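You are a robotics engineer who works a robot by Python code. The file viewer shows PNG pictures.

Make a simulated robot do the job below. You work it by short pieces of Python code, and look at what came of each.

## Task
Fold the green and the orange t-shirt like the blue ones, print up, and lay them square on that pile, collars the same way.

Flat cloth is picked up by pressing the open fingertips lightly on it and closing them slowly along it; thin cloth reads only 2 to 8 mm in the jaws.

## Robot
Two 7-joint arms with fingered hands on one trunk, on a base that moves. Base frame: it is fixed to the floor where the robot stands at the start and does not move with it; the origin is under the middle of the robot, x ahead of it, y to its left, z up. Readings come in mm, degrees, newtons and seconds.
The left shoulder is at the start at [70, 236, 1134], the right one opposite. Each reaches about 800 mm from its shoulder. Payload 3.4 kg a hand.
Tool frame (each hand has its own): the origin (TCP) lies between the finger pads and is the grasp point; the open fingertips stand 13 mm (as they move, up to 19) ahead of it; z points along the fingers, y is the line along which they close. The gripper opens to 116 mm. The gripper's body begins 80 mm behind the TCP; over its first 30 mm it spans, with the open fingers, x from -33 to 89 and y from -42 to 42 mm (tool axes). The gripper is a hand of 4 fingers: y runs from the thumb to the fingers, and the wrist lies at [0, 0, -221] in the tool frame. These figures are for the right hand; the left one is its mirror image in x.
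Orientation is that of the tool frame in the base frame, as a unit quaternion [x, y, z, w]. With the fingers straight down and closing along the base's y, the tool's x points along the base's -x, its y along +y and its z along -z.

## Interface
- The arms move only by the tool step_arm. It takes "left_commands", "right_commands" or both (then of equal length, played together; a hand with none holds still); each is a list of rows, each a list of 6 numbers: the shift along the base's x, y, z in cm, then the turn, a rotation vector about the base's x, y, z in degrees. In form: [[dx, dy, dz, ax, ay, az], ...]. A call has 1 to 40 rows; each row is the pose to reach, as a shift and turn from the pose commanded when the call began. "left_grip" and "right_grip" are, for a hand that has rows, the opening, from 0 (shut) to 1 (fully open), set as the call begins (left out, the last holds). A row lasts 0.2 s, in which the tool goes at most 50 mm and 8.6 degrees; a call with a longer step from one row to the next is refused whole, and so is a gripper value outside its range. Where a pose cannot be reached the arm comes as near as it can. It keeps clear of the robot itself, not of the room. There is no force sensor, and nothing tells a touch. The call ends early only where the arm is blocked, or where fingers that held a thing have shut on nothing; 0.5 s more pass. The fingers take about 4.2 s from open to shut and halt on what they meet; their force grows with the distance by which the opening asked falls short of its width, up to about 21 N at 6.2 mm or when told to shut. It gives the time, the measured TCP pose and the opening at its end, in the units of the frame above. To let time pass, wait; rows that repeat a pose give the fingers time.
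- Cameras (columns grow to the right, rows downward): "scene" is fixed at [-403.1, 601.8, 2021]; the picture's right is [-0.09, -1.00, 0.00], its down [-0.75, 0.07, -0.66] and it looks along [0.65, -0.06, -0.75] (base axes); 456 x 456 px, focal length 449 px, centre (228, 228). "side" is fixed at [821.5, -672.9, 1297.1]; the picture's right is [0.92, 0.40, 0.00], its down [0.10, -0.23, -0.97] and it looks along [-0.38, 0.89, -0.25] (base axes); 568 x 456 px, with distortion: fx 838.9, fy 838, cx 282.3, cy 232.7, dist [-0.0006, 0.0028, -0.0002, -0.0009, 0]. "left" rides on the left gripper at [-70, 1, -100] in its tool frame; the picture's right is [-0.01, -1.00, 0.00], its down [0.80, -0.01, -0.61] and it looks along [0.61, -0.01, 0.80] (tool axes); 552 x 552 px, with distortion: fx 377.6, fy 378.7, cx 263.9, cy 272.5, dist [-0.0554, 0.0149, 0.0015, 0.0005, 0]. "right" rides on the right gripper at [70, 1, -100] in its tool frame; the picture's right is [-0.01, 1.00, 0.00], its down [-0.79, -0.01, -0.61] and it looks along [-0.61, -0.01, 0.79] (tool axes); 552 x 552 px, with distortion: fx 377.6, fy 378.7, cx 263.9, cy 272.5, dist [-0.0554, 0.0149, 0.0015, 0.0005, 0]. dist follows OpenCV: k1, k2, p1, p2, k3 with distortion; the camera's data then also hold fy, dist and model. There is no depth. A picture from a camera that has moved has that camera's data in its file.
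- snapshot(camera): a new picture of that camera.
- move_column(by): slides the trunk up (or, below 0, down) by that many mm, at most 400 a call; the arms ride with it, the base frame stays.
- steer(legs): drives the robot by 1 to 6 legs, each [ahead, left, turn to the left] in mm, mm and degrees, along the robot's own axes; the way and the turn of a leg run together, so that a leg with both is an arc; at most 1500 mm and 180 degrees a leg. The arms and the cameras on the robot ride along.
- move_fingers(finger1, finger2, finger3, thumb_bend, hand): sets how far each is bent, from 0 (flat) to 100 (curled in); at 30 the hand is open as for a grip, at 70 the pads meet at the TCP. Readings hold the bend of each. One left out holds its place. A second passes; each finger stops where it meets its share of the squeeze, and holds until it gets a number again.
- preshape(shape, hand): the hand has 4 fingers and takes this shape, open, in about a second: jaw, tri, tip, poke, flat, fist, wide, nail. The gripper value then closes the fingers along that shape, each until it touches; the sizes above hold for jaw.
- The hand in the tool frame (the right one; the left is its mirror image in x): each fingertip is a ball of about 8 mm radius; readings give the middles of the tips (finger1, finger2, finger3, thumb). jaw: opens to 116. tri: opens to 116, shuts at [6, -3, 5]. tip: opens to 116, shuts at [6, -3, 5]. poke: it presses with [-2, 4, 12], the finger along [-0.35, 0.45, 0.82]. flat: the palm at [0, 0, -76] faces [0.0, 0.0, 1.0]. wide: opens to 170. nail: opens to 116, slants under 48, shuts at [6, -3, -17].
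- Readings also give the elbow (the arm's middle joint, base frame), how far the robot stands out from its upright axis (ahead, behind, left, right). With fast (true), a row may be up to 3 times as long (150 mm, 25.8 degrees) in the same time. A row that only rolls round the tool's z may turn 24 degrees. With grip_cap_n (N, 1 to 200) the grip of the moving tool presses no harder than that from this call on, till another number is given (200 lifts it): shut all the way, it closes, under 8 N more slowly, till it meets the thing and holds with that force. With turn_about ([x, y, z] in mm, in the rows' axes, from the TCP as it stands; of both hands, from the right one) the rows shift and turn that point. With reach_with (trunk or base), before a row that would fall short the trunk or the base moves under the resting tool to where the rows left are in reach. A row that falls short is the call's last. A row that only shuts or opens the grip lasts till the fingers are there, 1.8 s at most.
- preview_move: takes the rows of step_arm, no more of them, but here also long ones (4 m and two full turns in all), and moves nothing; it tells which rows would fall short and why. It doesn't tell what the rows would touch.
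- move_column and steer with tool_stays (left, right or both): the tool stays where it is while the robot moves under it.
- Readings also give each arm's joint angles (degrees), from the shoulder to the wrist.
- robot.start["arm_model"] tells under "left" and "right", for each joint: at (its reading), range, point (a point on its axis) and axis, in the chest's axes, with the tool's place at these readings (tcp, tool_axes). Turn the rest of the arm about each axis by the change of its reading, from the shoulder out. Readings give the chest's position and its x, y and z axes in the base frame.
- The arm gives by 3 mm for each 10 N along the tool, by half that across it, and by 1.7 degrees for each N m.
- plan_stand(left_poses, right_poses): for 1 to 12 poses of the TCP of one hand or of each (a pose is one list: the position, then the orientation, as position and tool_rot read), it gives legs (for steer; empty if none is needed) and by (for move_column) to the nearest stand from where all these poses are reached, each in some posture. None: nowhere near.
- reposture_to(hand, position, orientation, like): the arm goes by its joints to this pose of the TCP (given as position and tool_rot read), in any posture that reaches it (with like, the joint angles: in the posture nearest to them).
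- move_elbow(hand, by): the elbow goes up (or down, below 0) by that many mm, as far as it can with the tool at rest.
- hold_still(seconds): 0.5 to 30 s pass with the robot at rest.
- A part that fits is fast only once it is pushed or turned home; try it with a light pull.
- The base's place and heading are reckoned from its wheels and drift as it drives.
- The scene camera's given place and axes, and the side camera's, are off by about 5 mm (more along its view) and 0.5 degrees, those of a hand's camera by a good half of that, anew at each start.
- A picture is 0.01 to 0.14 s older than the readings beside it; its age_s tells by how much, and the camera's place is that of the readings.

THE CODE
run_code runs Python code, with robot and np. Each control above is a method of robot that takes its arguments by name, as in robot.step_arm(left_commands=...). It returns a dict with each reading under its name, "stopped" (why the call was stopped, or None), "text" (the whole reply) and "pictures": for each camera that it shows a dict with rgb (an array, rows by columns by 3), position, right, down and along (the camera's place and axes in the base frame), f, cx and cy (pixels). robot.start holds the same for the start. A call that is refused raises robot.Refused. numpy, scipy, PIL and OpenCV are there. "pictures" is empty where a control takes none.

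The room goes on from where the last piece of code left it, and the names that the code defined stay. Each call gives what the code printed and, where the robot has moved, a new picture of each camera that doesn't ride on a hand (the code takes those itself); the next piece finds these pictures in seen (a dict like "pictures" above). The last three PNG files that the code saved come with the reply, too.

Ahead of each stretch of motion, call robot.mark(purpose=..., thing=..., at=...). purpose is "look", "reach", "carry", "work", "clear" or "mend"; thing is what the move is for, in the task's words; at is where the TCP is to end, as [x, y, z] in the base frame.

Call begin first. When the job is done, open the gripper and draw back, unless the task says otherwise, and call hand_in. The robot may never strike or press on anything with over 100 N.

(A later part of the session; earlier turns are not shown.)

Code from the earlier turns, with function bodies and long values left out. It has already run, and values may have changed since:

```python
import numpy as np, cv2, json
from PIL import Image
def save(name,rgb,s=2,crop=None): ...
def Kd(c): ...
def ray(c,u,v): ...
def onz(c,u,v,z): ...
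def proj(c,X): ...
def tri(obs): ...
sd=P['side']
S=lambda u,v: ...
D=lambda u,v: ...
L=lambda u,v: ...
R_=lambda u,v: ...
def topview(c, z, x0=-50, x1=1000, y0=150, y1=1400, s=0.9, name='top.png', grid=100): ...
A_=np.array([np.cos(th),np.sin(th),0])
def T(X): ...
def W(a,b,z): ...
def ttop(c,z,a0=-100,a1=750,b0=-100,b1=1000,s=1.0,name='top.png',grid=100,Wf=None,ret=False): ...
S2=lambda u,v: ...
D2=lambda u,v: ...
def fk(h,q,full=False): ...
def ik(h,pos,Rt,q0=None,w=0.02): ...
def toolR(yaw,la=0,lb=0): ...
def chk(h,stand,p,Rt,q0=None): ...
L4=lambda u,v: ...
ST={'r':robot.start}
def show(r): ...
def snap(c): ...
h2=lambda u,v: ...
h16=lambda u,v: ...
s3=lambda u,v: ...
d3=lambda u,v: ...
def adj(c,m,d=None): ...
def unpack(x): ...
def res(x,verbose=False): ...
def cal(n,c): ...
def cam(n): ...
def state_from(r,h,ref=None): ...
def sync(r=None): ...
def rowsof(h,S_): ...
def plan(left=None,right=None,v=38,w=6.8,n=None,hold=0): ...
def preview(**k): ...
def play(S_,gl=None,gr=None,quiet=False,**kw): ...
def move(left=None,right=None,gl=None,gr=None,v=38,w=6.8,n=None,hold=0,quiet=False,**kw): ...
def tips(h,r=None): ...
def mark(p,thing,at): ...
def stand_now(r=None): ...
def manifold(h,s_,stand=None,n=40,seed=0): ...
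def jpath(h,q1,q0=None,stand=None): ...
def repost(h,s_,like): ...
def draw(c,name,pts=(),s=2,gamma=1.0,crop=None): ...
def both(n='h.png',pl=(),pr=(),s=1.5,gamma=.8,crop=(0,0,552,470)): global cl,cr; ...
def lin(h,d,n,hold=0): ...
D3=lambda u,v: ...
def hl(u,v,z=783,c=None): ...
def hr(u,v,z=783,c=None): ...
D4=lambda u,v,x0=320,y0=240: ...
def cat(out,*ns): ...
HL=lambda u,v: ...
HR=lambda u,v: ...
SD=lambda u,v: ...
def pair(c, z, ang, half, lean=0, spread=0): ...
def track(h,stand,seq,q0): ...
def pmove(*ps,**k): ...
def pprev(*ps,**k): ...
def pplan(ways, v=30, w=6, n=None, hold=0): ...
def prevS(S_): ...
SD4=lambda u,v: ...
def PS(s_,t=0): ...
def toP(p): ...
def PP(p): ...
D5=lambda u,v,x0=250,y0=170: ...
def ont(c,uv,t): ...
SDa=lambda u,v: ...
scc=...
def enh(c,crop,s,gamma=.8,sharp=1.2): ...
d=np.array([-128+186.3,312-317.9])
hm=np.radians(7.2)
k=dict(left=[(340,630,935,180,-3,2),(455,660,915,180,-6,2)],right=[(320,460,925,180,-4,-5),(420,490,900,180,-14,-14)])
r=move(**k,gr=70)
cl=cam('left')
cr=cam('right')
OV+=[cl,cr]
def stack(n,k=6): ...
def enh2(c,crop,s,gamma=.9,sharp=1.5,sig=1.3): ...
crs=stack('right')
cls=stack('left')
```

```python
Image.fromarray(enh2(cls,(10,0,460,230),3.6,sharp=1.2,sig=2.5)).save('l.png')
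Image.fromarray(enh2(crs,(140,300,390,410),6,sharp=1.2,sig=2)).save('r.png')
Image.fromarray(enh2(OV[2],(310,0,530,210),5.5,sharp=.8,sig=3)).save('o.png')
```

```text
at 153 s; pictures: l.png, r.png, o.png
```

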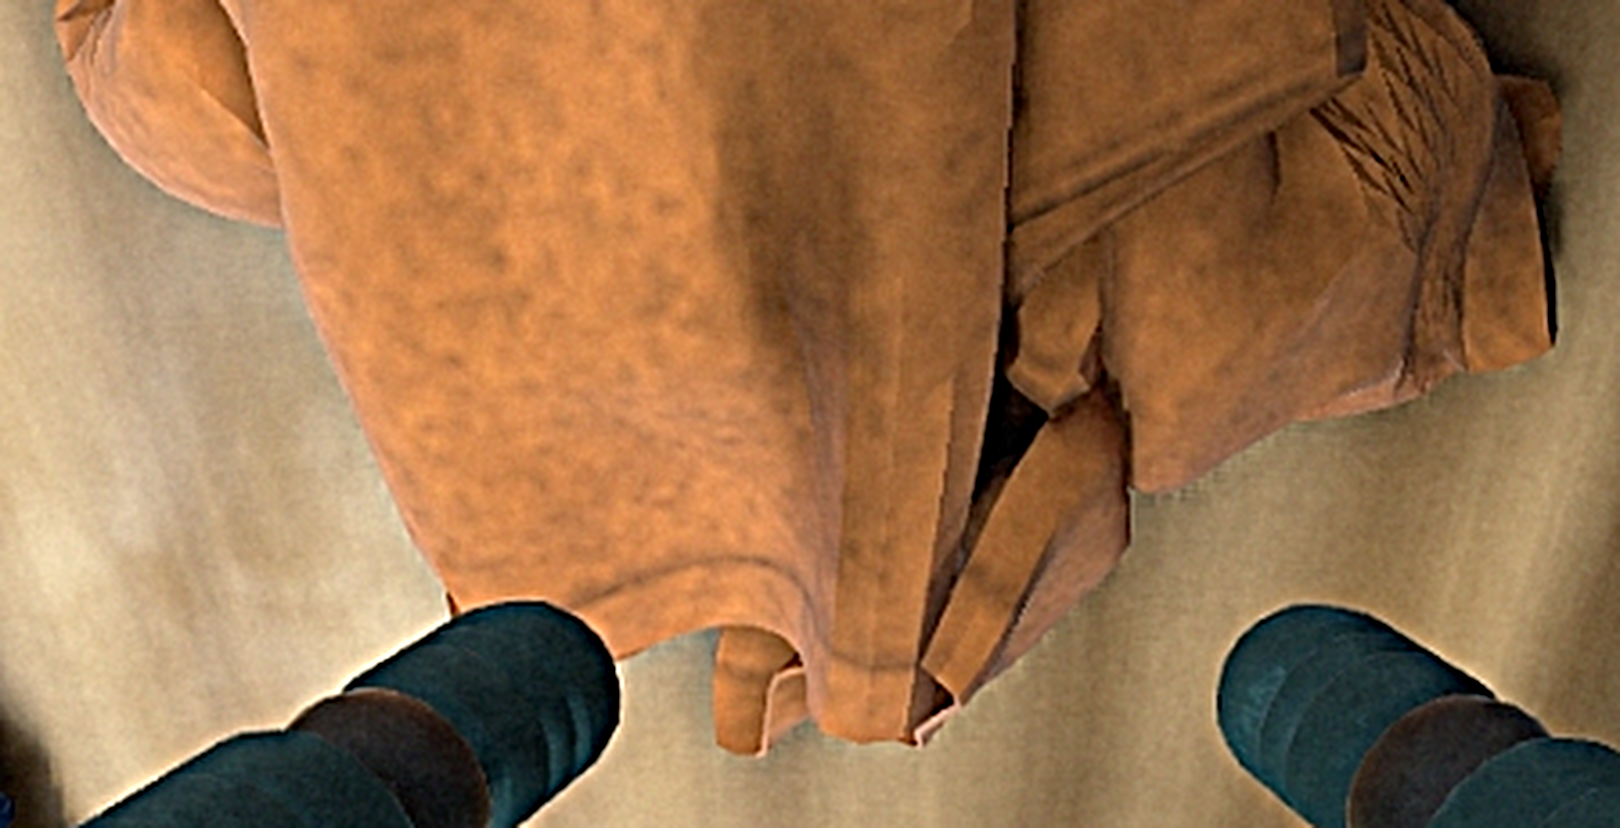

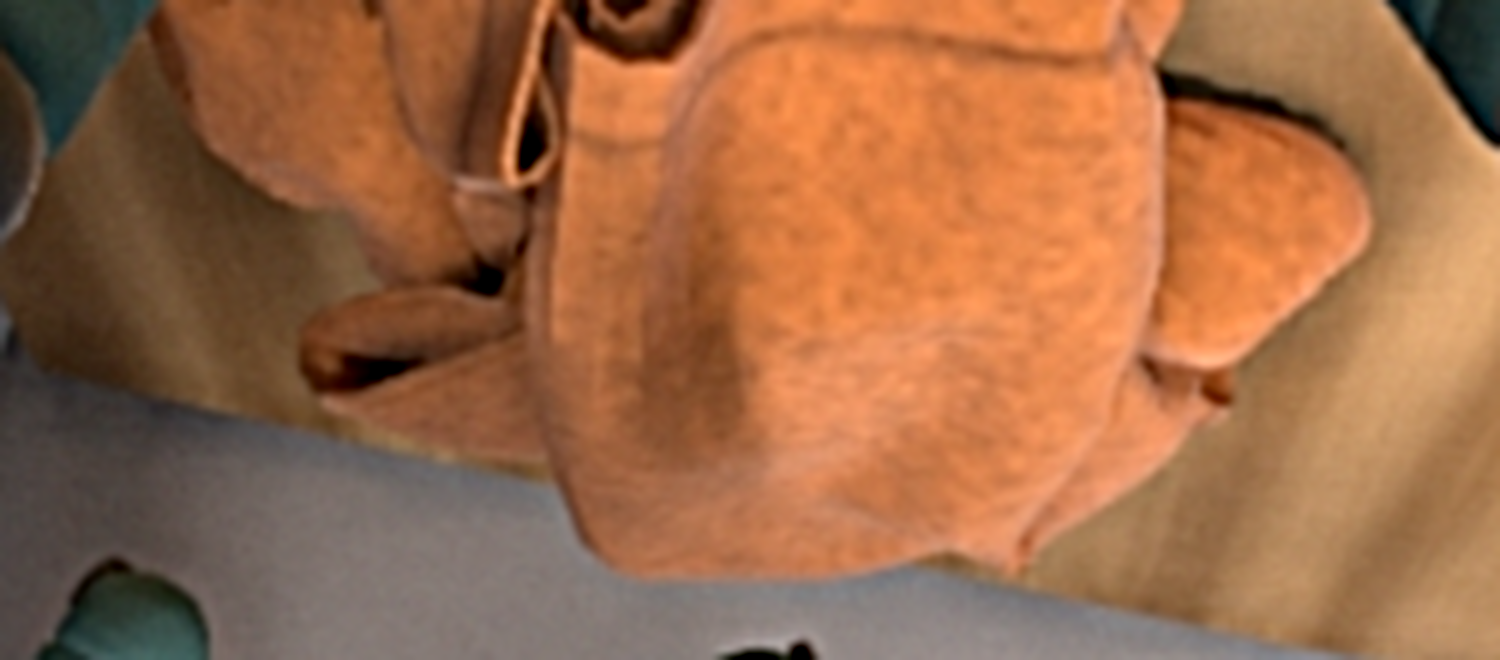

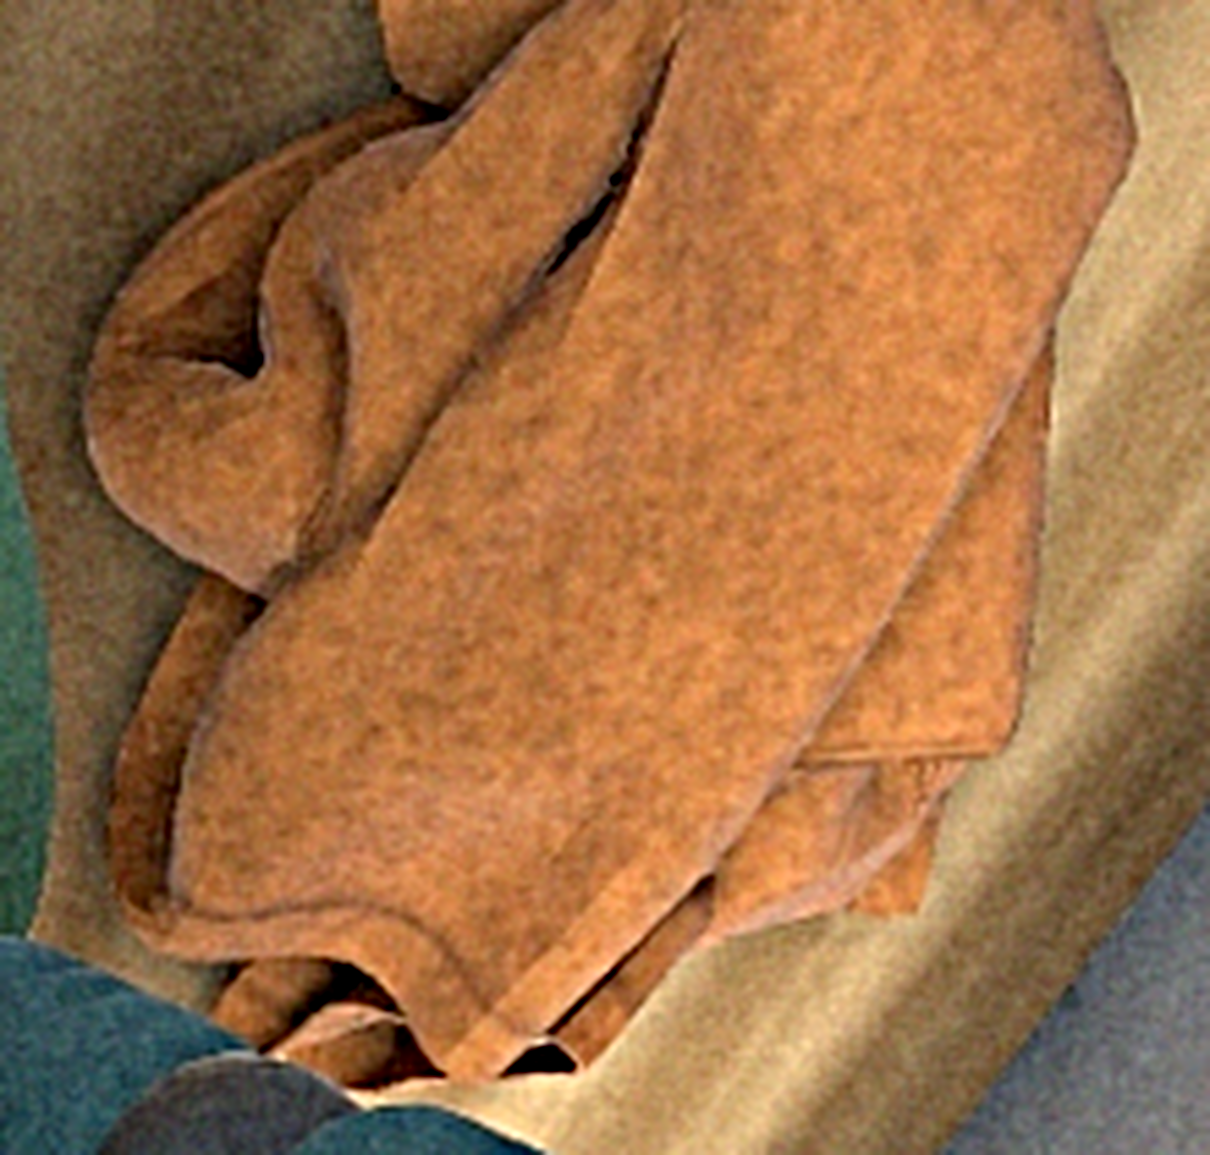

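```python
def px(c,u,v,s,x0=0,y0=0): return (c,x0+(u+.5)/s-.5,y0+(v+.5)/s-.5)
Lz=lambda u,v:px(cls,u,v,3.6,10,0); Rz_=lambda u,v:px(crs,u,v,6,140,300); O2=lambda u,v:px(OV[2],u,v,5.5,310,0); SDz=lambda u,v:px(cal('side',sd),u-900,v,12,435,225)
for n,o in dict(cuff_top=[Lz(1338,72),Rz_(322,400)],cuff_top2=[Lz(1338,72),O2(1000,752)],cuff_mid=[Lz(1362,70),Rz_(303,355),SDz(1685,135)],
  hembend=[Lz(865,742),px(crs,440,722,8,190,220)],loop=[Lz(940,690),px(crs,290,885,8,190,220)],farcorner=[Lz(1552,345),O2(918,912)]).items():
    X_,e=tri(o);print(n,T(X_),e)
for z in (815,830,845): print(z,[T(onz(*Lz(u,v),z)) for u,v in[(1015,235),(1015,280),(1338,72),(1335,2)]],[T(onz(*O2(u,v),z)) for u,v in[(1000,752),(1045,500),(1050,330),(800,755)]])
ttop(cls,835,380,600,600,820,3.5,'t1.png',25);ttop(OV[2],835,380,600,600,820,3.5,'t2.png',25);cat('t.png','t1.png','t2.png')
```

```text
cuff_top [505.3 717.9 849.2] [array([1.1, 0.4]), array([0.5, 0. ])]
cuff_top2 [502.5 716.5 855.3] [array([-1.3,  6.1]), array([ 1.4, -2. ])]
cuff_mid [510.  717.6 843.3] [array([0.4, 0.6]), array([1.1, 0.4]), array([0.4, 0. ])]
hembend [454.9 631.6 833.5] [array([0.2, 0. ]), array([0.1, 0. ])]
loop [465.9 645.3 845.3] [array([2.9, 0.6]), array([2. , 0.2])]
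farcorner [564.3 676.3 802.7] [array([-0.6,  4.5]), array([ 0.8, -2.1])]
815 [array([477.1, 696.3, 815. ]), array([477.4, 690.7, 815. ]), array([517.9, 715.1, 815. ]), array([516. , 722.6, 815. ])] [array([545.2, 708.9, 815. ]), array([519.6, 748.4, 815. ]), array([499.9, 770.3, 815. ]), array([503.2, 696.9, 815. ])]
830 [array([474.5, 699. , 830. ]), array([474.8, 693.8, 830. ]), array([512.2, 716.4, 830. ]), array([510.5, 723.3, 830. ])] [array([529.3, 711. , 830. ]), array([504.8, 748.7, 830. ]), array([486.1, 769.6, 830. ]), array([489.3, 699.7, 830. ])]
845 [array([471.9, 701.6, 845. ]), array([472.2, 696.9, 845. ]), array([506.5, 717.6, 845. ]), array([504.9, 724. , 845. ])] [array([513.3, 713.2, 845. ]), array([490.1, 749. , 845. ]), array([472.2, 768.9, 845. ]), array([475.3, 702.4, 845. ])]
at 153 s; pictures: t.png
```

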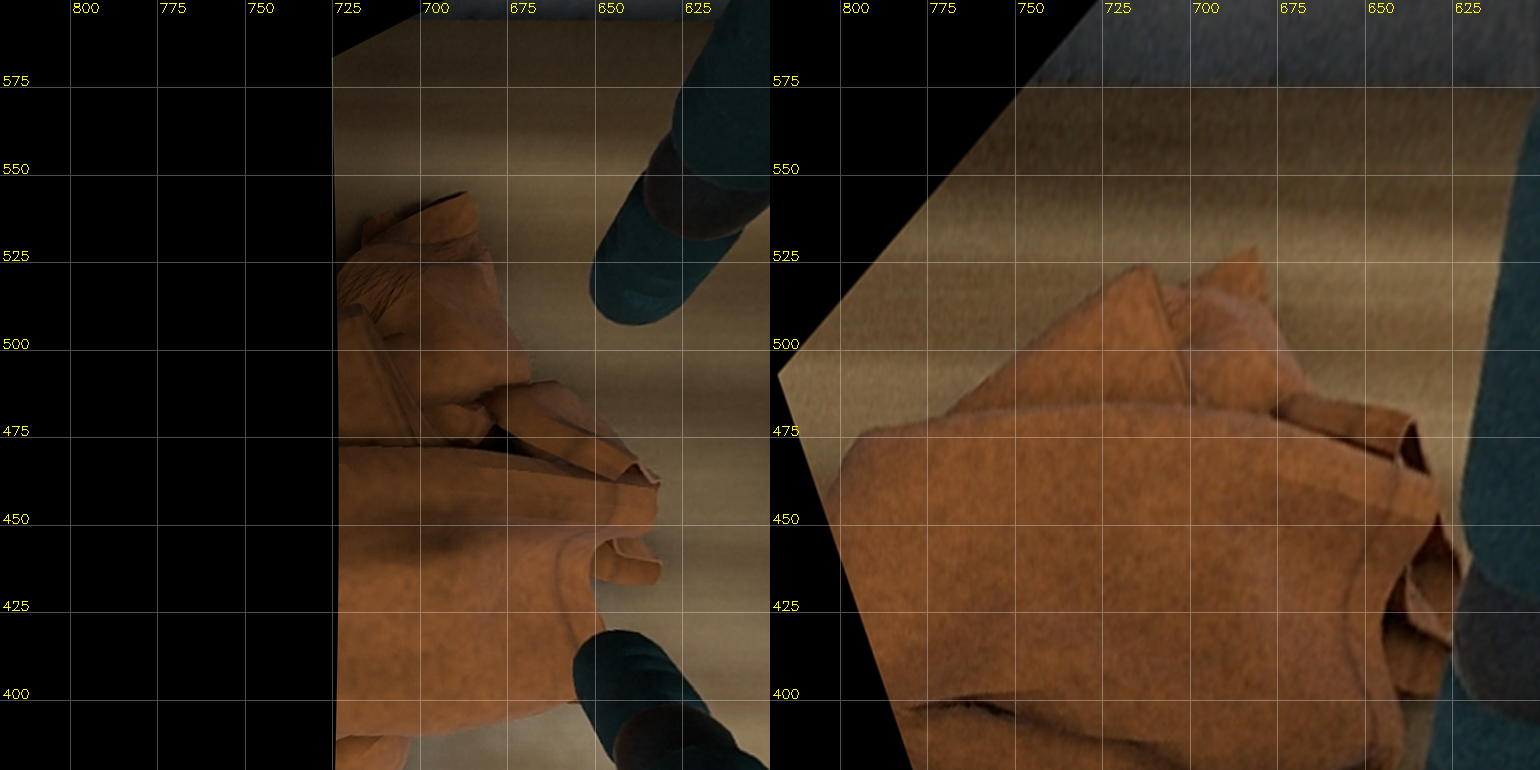

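```python
def tipsat(h,s_,gap):
    R=toolR(*s_[3:]); y=gap/2+8; sx=1 if h=='right' else -1
    return np.array([np.array(s_[:3])+R@np.array(p) for p in[(19*sx,y,5),(-19*sx,y,5),(-19*sx,-y,5),(19*sx,-y,5)]]).round(1)
g1=(510,712,850,90,-10,-38)
print(tipsat('left',g1,36),tipsat('left',g1,0))
k=dict(left=[(490,672,912,130,-9,-20),(508,692,878,90,-10,-38)],right=[(390,450,905,180,-12,-14),(350,390,915,180,-10,-14)])
preview(**k)
mark('reach','orange t-shirt: sleeve cuff',g1)
r=move(**k,gl=36)
both(pl=[(508,718,845)],pr=[(508,718,845)],gamma=.7)
sdc=cam('side'); save('s.png',sdc['rgb'],6,(400,170,568,300))
```

```text
[[528.1 734.5 865.1]
 [490.6 736.6 859. ]
 [493.5 695.6 827.1]
 [531.  693.5 833.3]] [[529.1 720.3 854.1]
 [491.6 722.4 848. ]
 [492.5 709.8 838.2]
 [530.  707.7 844.3]]
17 rows: every row is in reach
left fingertips at the last pose, as now bent (base frame): [[581.0, 1071.0, 897.0], [545.0, 1061.0, 891.0], [565.0, 1013.0, 851.0], [602.0, 1023.0, 857.0]]
right fingertips at the last pose, as now bent (base frame): [[487.0, 673.0, 899.0], [474.0, 707.0, 908.0], [555.0, 733.0, 923.0], [568.0, 698.0, 913.0]]
stop: None t 156.8 base [-124.1  303. ] 0.9 chest z 1139.3
  left [507.9 692.4 877.8] gap 35.2 bend [58.0, 58.0, 58.0, 58.0] q [87, 29, -103, 55, -123, 86, -59] elb [ 188.   655.3 1119. ]
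  right [349.4 390.  915.1] gap 69.4 bend [46.0, 46.0, 46.0, 46.0] q [90, 13, -92, 91, 82, -72, -100] elb [ 218.4   43.3 1139. ]
  err left [-0.1  0.4 -0.2  0.1 -0.1  0.1]
  err right [-0.6 -0.   0.1 -0.1 -0.3 -0.2]
at 157 s; pictures: scene, side, h.png, s.png
```

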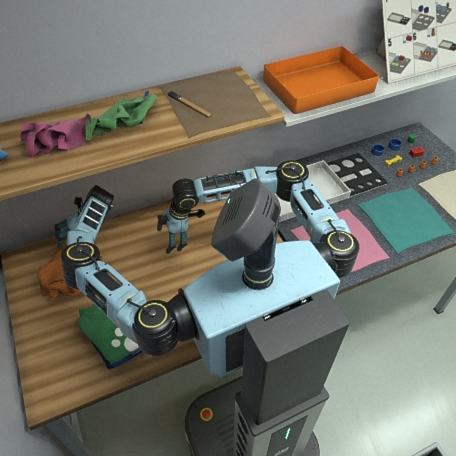

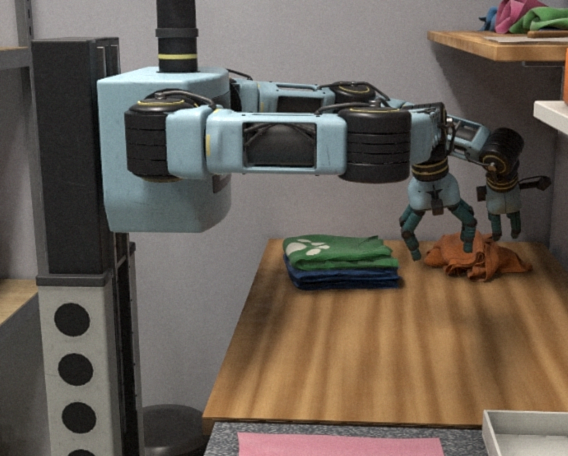

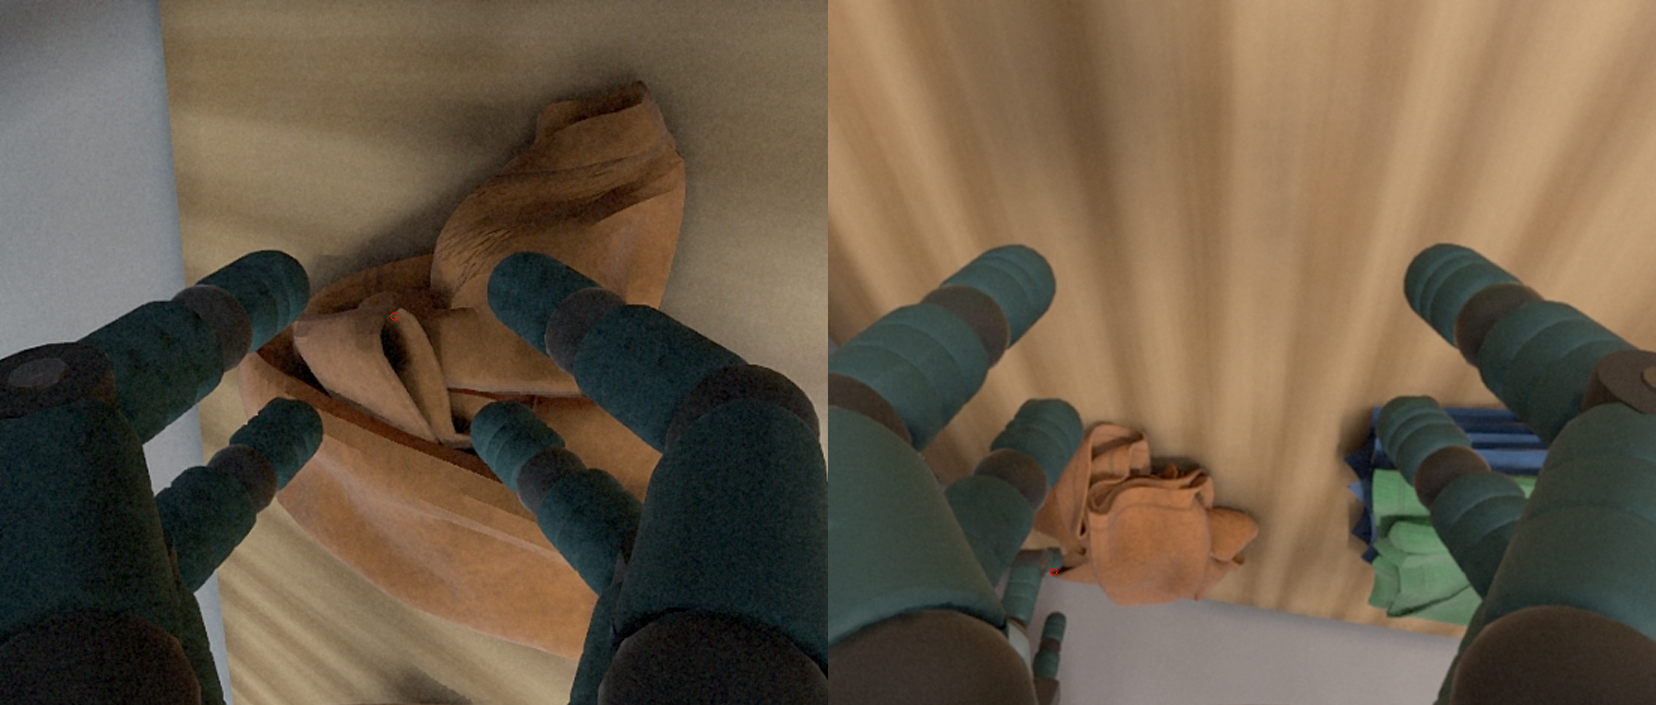

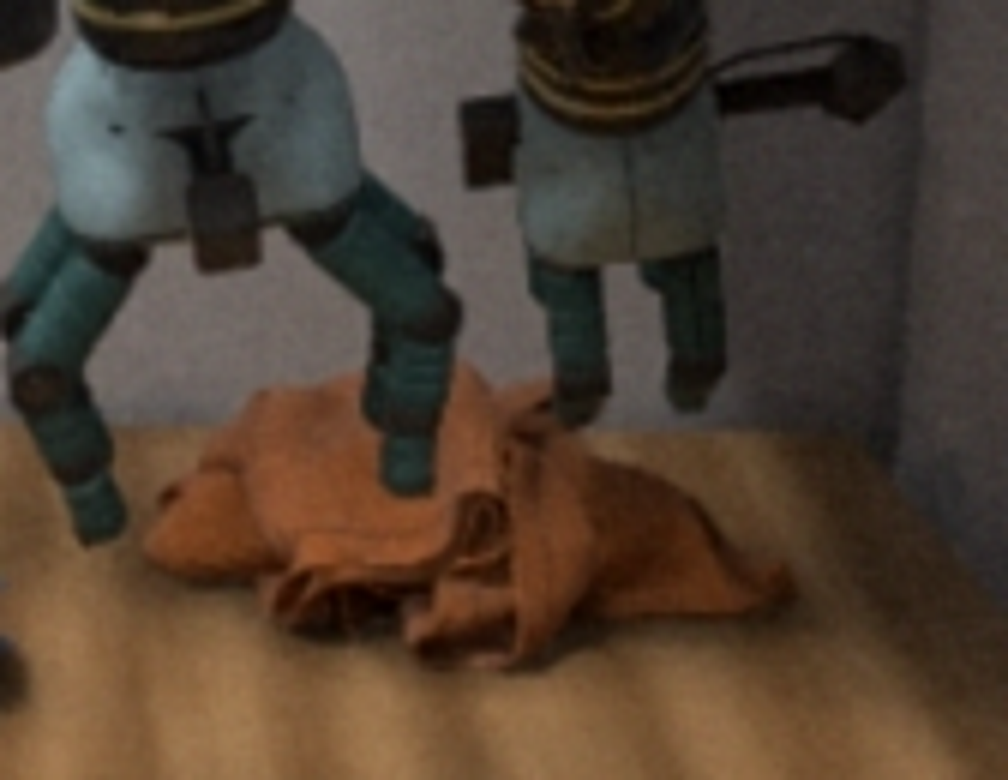

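```python
cl2=stack('left',4)
Image.fromarray(enh2(cl2,(140,40,470,340),4,sharp=1.0,sig=2.5)).save('l.png')
def ona(c,uv,a):
    o,rr=ray(c,*uv); return T(o+rr*((W(a,0,0)-o)@A_)/(rr@A_))
for nm,(u,v) in dict(up=(395,385),low=(437,370),up2=(420,420),low2=(447,420)).items():
    print(nm,[ona(cl,HL(u,v)[1:],a).tolist() for a in(500,490,480)])
print([T(onz(*Lz(1180,178),z)).tolist() for z in(825,835,845)])
print(tips('left'))
```

```text
up [[500.0, 700.7, 866.3], [490.0, 713.0, 849.3], [480.0, 725.3, 832.3]]
low [[500.0, 698.5, 851.4], [490.0, 710.4, 831.9], [480.0, 722.3, 812.3]]
up2 [[500.0, 686.2, 876.3], [490.0, 696.1, 860.9], [480.0, 705.9, 845.6]]
low2 [[500.0, 682.0, 872.1], [490.0, 691.1, 856.1], [480.0, 700.2, 840.1]]
[[495.9, 704.4, 825.0], [493.0, 705.9, 835.0], [490.2, 707.3, 845.0]]
[[526.5 714.4 893.1]
 [488.1 716.8 886.4]
 [490.4 676.2 855.2]
 [529.5 674.3 861.1]]
at 157 s; pictures: l.png
```

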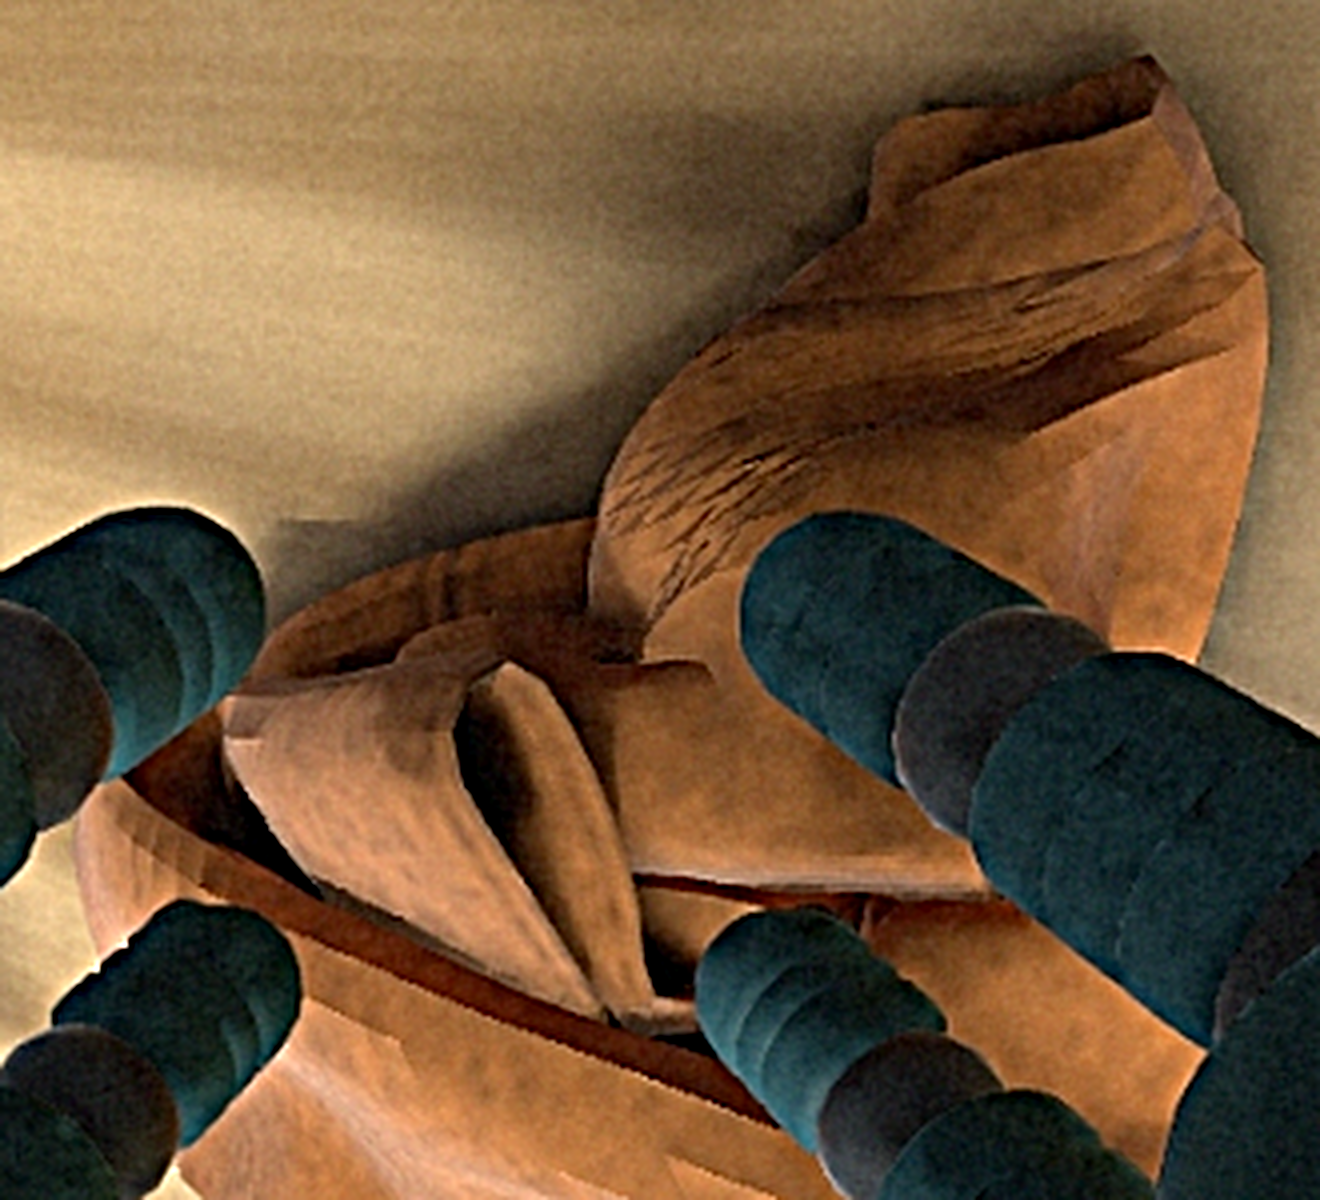

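```python
L2=lambda u,v:px(cl2,u,v,4,140,40)
for n,o in dict(corner=[L2(1150,60),Lz(1555,340)],corner_up=[L2(1152,115),Lz(1545,345)],low_left=[L2(905,120),Lz(1555,95)],stitch=[L2(1205,232),Lz(1465,365)],bulge=[L2(1262,265),Lz(1400,390)]).items():
    X_,e=tri(o);print(n,T(X_),e)
ttop(cl2,800,470,620,620,780,5,'t1.png',10);ttop(cls,800,470,620,620,780,5,'t2.png',10);cat('t.png','t1.png','t2.png')
for la in(-15,-20,-25):
    g=(563,697,800,90,la,0); print(la,tipsat('left',g,54).tolist(),chk('left',stand_now(),g[:3],toolR(*g[3:]),ST['r']['left_joint angles']))
```

```text
corner [569.7 678.7 795.7] [array([2.4, 3.6]), array([ 2.8, -1.8])]
corner_up [565.8 677.7 797.9] [array([0.4, 0.7]), array([ 0.5, -0.3])]
low_left [564.5 710.  783.5] [array([-0.2, -0.2]), array([-0.2,  0.2])]
stitch [556.3 672.3 790.8] [array([-0.5, -0.7]), array([-0.6,  0.5])]
bulge [552.2 666.9 780.8] [array([2., 3.]), array([ 2.2, -1.7])]
-15 [[582.6, 732.0, 800.1], [545.9, 732.0, 790.3], [545.9, 662.0, 790.3], [582.6, 662.0, 800.1]] (array([  76.,   20.,  -79.,   11.,  -96.,   60., -100.]), np.float64(14.9), array([ 198.,  613., 1080.]))
-20 [[582.6, 732.0, 801.8], [546.9, 732.0, 788.8], [546.9, 662.0, 788.8], [582.6, 662.0, 801.8]] (array([  75.,   20.,  -77.,   12.,  -96.,   57., -102.]), np.float64(3.4), array([ 197.,  616., 1077.]))
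-25 [[582.3, 732.0, 803.5], [547.9, 732.0, 787.4], [547.9, 662.0, 787.4], [582.3, 662.0, 803.5]] (array([ 72.,  32., -81.,  33., -98.,  53., -90.]), np.float64(0.0), array([ 174.,  668., 1070.]))
at 157 s; pictures: t.png
```

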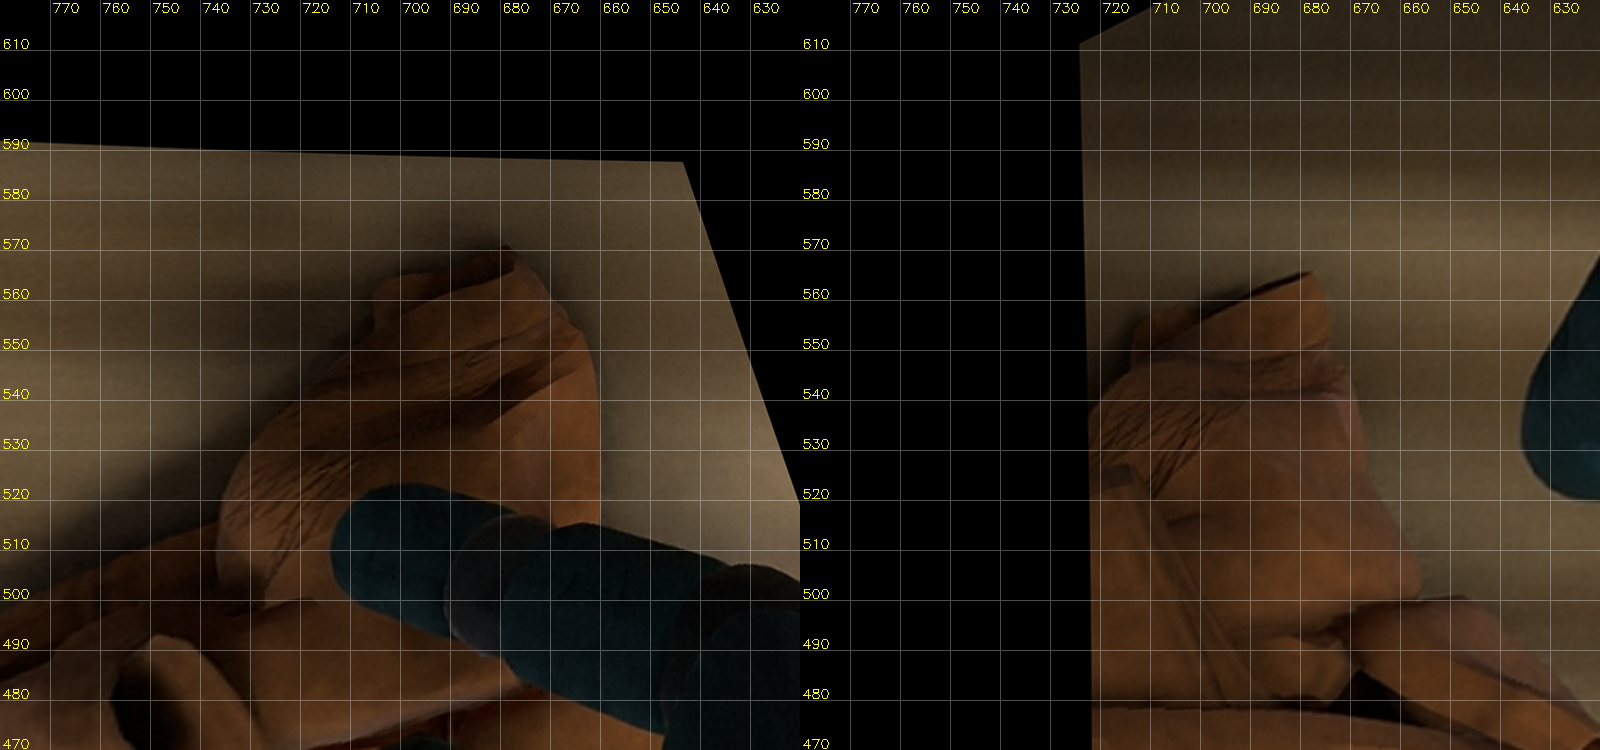

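```python
g=(564,691,801,90,-25,0)
k=dict(left=[(548,691,868,90,-20,-14),(563,691,835,90,-25,-2),g],v=20)
preview(**k)
mark('reach','orange t-shirt: stitched edge',g)
r=move(**k,gl=56)
print(tips('left'))
cl=cam('left'); Image.fromarray(draw(cl,None,(),1.6,.65,(0,0,552,470))).save('l0.png')
```

```text
9 rows: every row is in reach
left fingertips at the last pose, as now bent (base frame): [[637.0, 1086.0, 805.0], [604.0, 1075.0, 788.0], [621.0, 1026.0, 789.0], [654.0, 1037.0, 805.0]]
stop: None t 159.2 base [-124.1  303. ] 0.9 chest z 1139.4
  left [564.5 691.3 802.2] gap 55.0 bend [51.0, 51.0, 51.0, 51.0] q [74, 33, -83, 36, -97, 52, -88] elb [ 170.7  672.8 1073. ]
  right [349.1 389.8 915.3] gap 69.4 bend [46.0, 46.0, 46.0, 46.0] q [90, 13, -92, 90, 82, -72, -100] elb [ 218.4   43.3 1139. ]
  err left [ 0.5  0.3  1.2  0.1 -0.1  0.1]
[[583.2 726.6 805.3]
 [549.  727.  789.7]
 [549.7 655.7 789.8]
 [583.5 654.7 805.4]]
at 159 s; pictures: scene, side, l0.png
```

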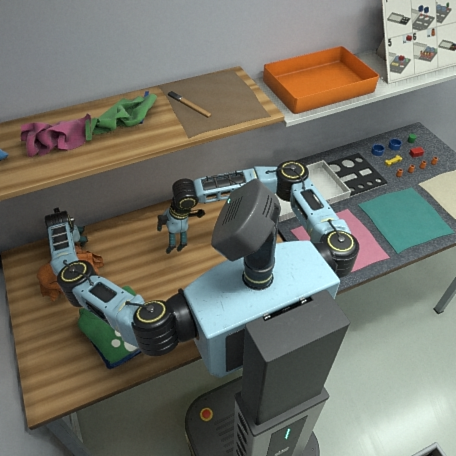

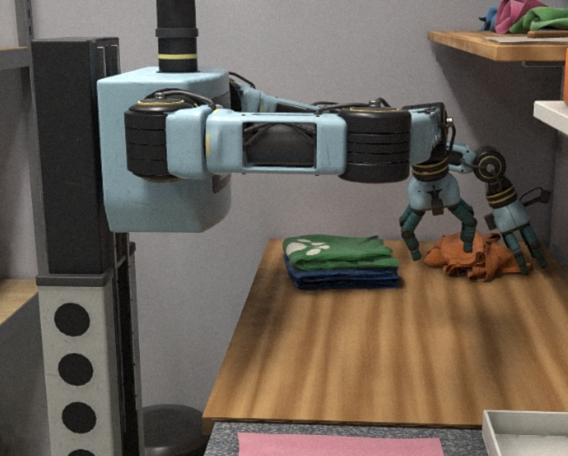

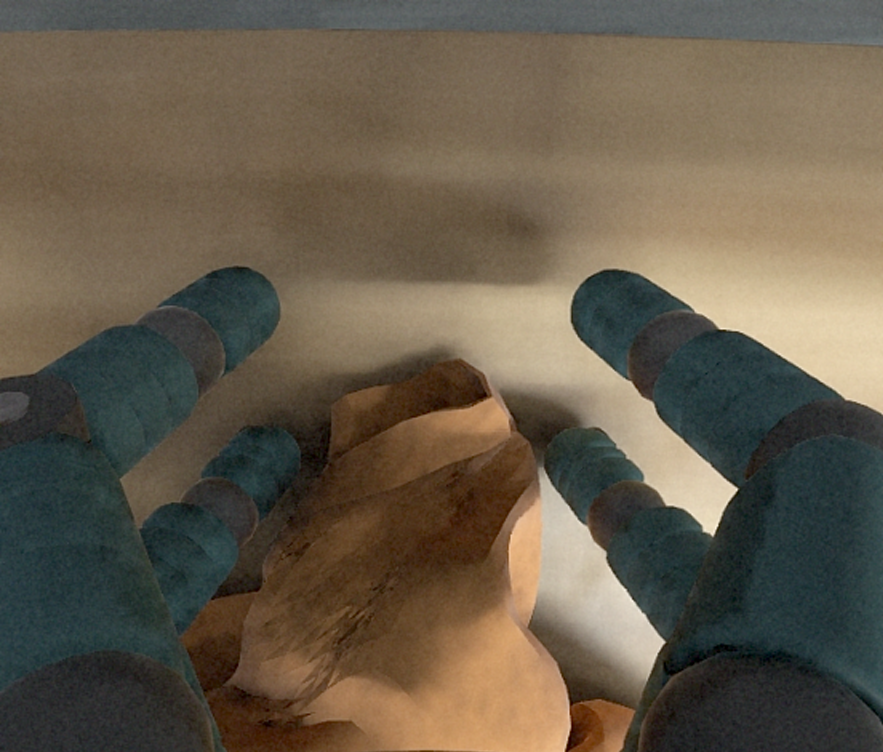

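```python
mark('work','orange t-shirt: pinch and draw out',(545,600,885))
r=play({'left':lin('left',[0,0,0.5],10,2)},gl=0)
print(r['left_fingertips'])
cl=cam('left'); Image.fromarray(draw(cl,None,(),1.4,.65,(0,0,552,470))).save('l0.png')
k=dict(left=[(560,680,850,90,-25,0),(540,600,900,95,-25,3),(510,450,940,105,-28,8),(430,340,975,120,-30,15)],right=[(330,340,915,180,-8,-12),(310,250,915,175,-6,-10),(290,130,915,165,-3,-6),(270,50,915,160,0,-3)],v=30)
preview(**k)
```

```text
stop: None t 163.5 base [-124.1  303. ] 0.9 chest z 1139.3
  left [564.3 691.4 803.4] gap 0.0 bend [70.0, 66.0, 71.0, 70.0] q [74, 33, -83, 36, -97, 52, -88] elb [ 171.7  672.5 1074. ]
  right [349.  389.9 915.2] gap 69.4 bend [46.0, 46.0, 46.0, 46.0] q [90, 13, -92, 90, 82, -72, -100] elb [ 218.4   43.3 1139. ]
  err left [ 0.3  0.4  1.9  0.2 -0.   0.1]
[[-18.7, 5.6, 7.6], [18.5, 13.3, 6.2], [18.8, -3.2, 6.1], [-18.9, -2.8, 4.6]]
17 rows: every row is in reach
left fingertips at the last pose, as now bent (base frame): [[624.0, 698.0, 972.0], [597.0, 673.0, 958.0], [608.0, 663.0, 966.0], [628.0, 692.0, 978.0]]
right fingertips at the last pose, as now bent (base frame): [[510.0, 336.0, 911.0], [511.0, 374.0, 913.0], [597.0, 372.0, 911.0], [596.0, 334.0, 909.0]]
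at 164 s; pictures: scene, side, l0.png
```

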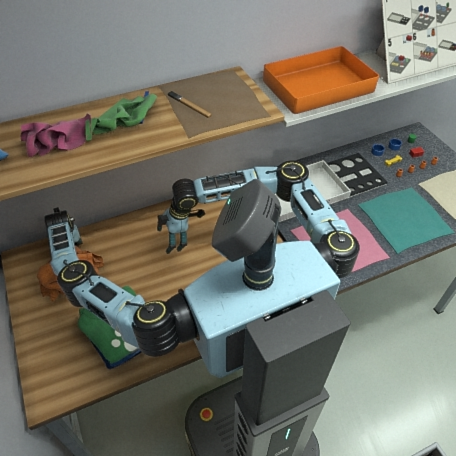

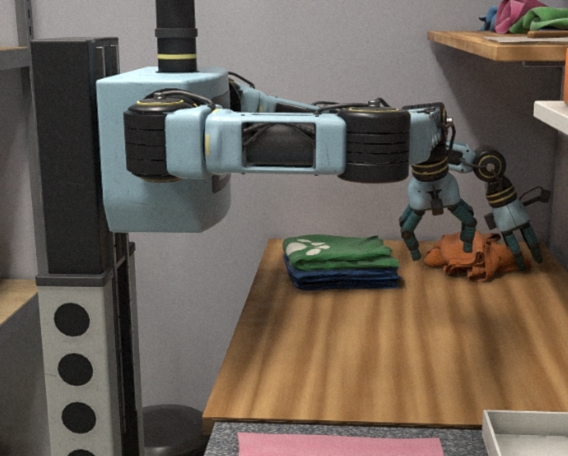

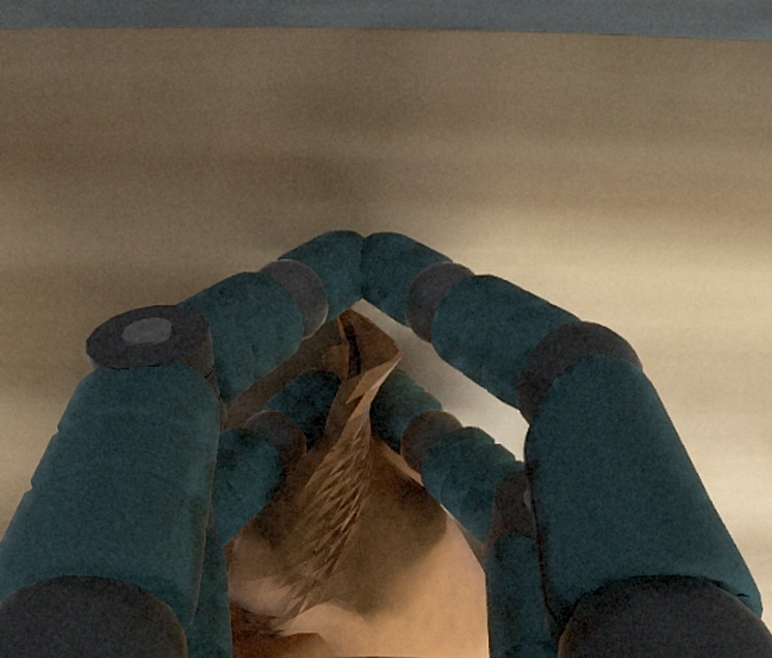

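```python
mark('work','orange t-shirt: draw it out of the heap',(510,450,940))
r=move(left=k['left'][:3],right=k['right'][:3],v=28)
cl=cam('left'); Image.fromarray(draw(cl,None,(),1.4,.65,(0,0,552,470))).save('l0.png')
sdc=cam('side'); save('s.png',sdc['rgb'],5,(370,170,568,340))
```

```text
stop: None t 167.9 base [-124.1  303. ] 0.9 chest z 1140.5
  left [509.6 450.6 939.6] gap 0.0 bend [70.0, 66.0, 71.0, 70.0] q [85, 35, -84, 83, -110, 68, -26] elb [ 174.9  681.9 1123. ]
  right [289.1 130.5 914.8] gap 69.4 bend [46.0, 46.0, 46.0, 46.0] q [92, 60, -93, 122, 90, -82, -102] elb [ 109.  -148.8 1145. ]
  err left [-0.4  0.6 -0.4  0.   0.1  0.1]
  err right [-0.9  0.5 -0.2  0.1 -0.  -0. ]
at 168 s; pictures: scene, side, l0.png, s.png
```

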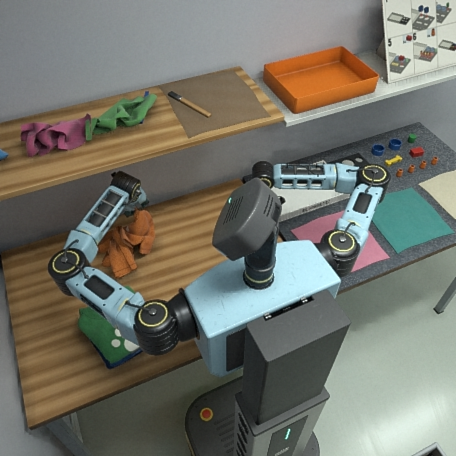

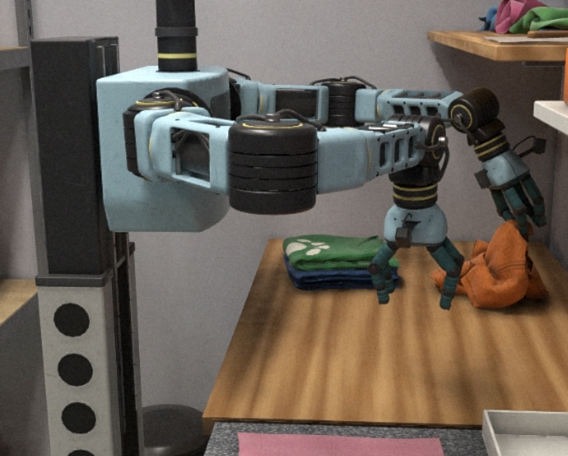

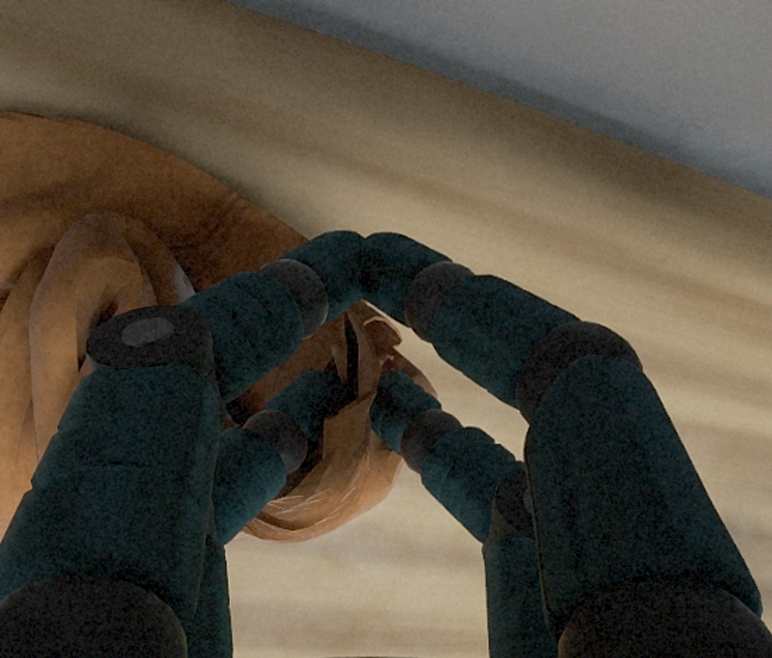

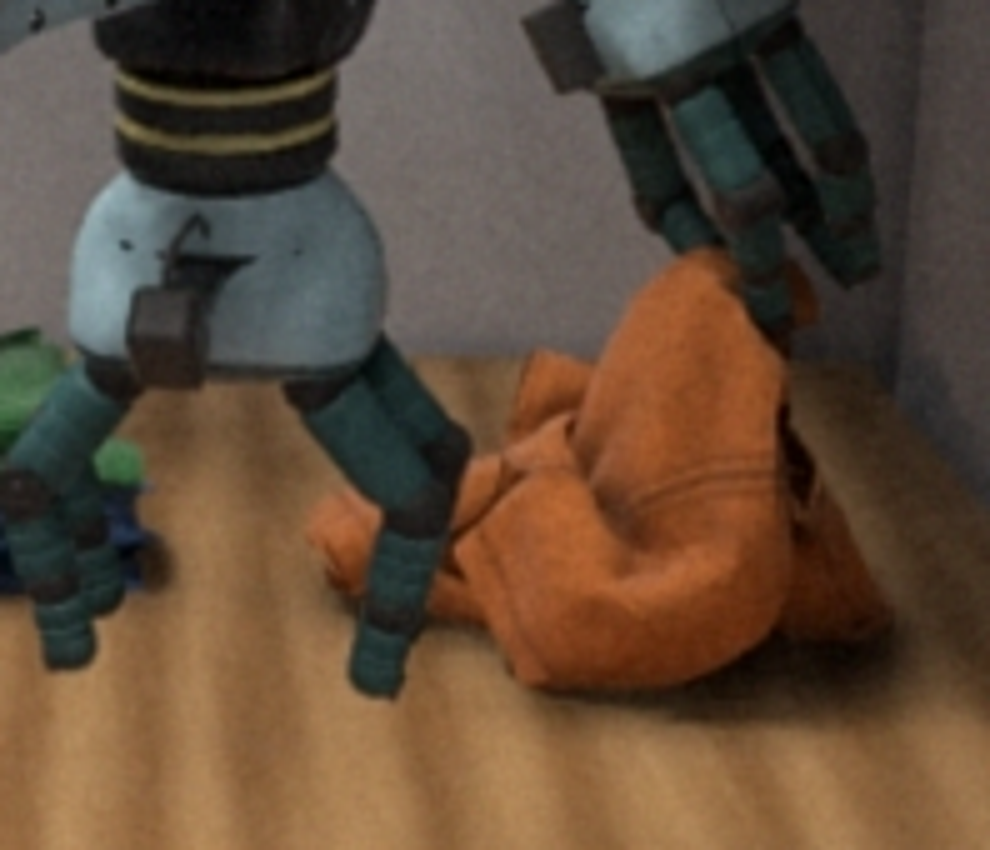

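```python
k=dict(left=[(450,340,975,112,-34,14),(340,290,1060,120,-38,25),(265,300,1185,130,-22,45)],right=[(260,50,900,170,-3,-8),(240,0,860,178,-3,-18),(230,-10,830,180,-3,-28)],v=32)
preview(**k)
q=track('left',stand_now(),k['left'],ST['r']['left_joint angles']);q=track('right',stand_now(),k['right'],ST['r']['right_joint angles'])
```

```text
15 rows: every row is in reach
left fingertips at the last pose, as now bent (base frame): [[480.0, 602.0, 1173.0], [453.0, 574.0, 1175.0], [464.0, 570.0, 1188.0], [485.0, 601.0, 1181.0]]
right fingertips at the last pose, as now bent (base frame): [[499.0, 257.0, 815.0], [488.0, 289.0, 833.0], [570.0, 315.0, 838.0], [581.0, 284.0, 819.0]]
left [450, 340, 975, 112, -34, 14] [85, 30, -82, 99, -121, 71, 3] 0.0 [ 187.  659. 1122.]
left [340, 290, 1060, 120, -38, 25] [87, 33, -73, 123, -121, 78, 29] 0.0 [ 182.  670. 1137.]
left [265, 300, 1185, 130, -22, 45] [88, 39, -49, 123, -87, 77, 36] 0.0 [ 163.  700. 1151.]
right [260, 50, 900, 170, -3, -8] [90, 79, -95, 128, 90, -79, -121] 0.0 [  30. -192. 1138.]
right [240, 0, 860, 178, -3, -18] [86, 93, -100, 124, 97, -67, -150] 0.0 [ -37. -205. 1134.]
right [230, -10, 830, 180, -3, -28] [83, 96, -105, 118, 108, -58, -168] 0.0 [ -52. -205. 1132.]
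at 171 s; pictures: scene, side
```

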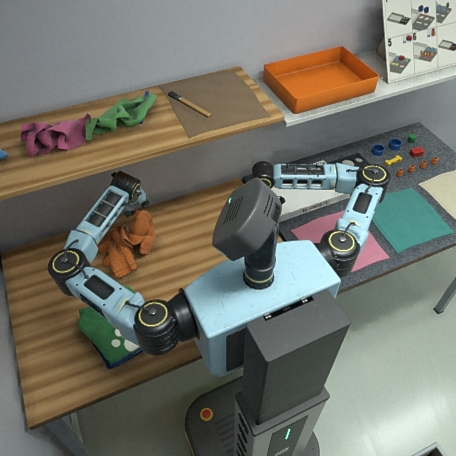

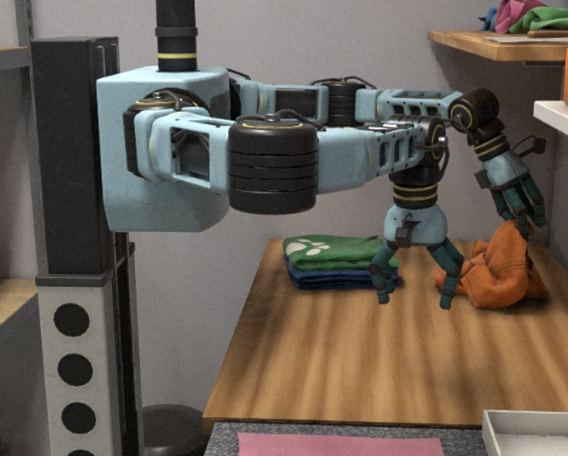

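```python
k['right']=[(280,100,900,166,-3,-10),(265,70,880,168,-3,-16),(255,55,860,170,-3,-22)]
mark('work','orange t-shirt: let it hang from the sleeve',(265,300,1355))
r=move(**k,gr=100)
r=robot.move_column(by=170); show(r); sync(r)
def look3(g=.75):
    global cl,cr,sdc,scc
    cl=cam('left');cr=cam('right');sdc=cam('side');scc=cam('scene')
    Image.fromarray(np.hstack([draw(cl,None,(),1.5,g,(0,0,552,470)),draw(cr,None,(),1.5,g,(0,0,552,470))])).save('h.png')
look3()
save('s.png',sdc['rgb'],2.6,(250,0,568,420))
```

```text
stop: None t 174.2 base [-124.2  303. ] 0.9 chest z 1141.3
  left [ 264.7  300.  1185.3] gap 0.0 bend [70.0, 67.0, 71.0, 70.0] q [90, 40, -51, 124, -86, 76, 36] elb [ 159.5  705.1 1158. ]
  right [254.1  54.4 860. ] gap 99.4 bend [36.0, 36.0, 36.0, 36.0] q [81, 86, -96, 125, 97, -62, -135] elb [  -4.7 -197.9 1131. ]
  err left [-0.3 -0.   0.3 -0.2 -0.1  0. ]
  err right [-0.9 -0.6  0.   0.1 -0.2  0. ]
stop: None t 176.7 base [-124.2  303. ] 0.9 chest z 1310.9
  left [ 265.2  299.6 1354.3] gap 0.0 bend [70.0, 67.0, 71.0, 70.0] q [90, 40, -51, 124, -86, 75, 36] elb [ 158.9  706.4 1329. ]
  right [ 254.8   54.3 1028.7] gap 99.4 bend [36.0, 36.0, 36.0, 36.0] q [82, 86, -97, 124, 97, -62, -135] elb [  -3.8 -198.3 1301. ]
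at 177 s; pictures: scene, side, h.png, s.png
```

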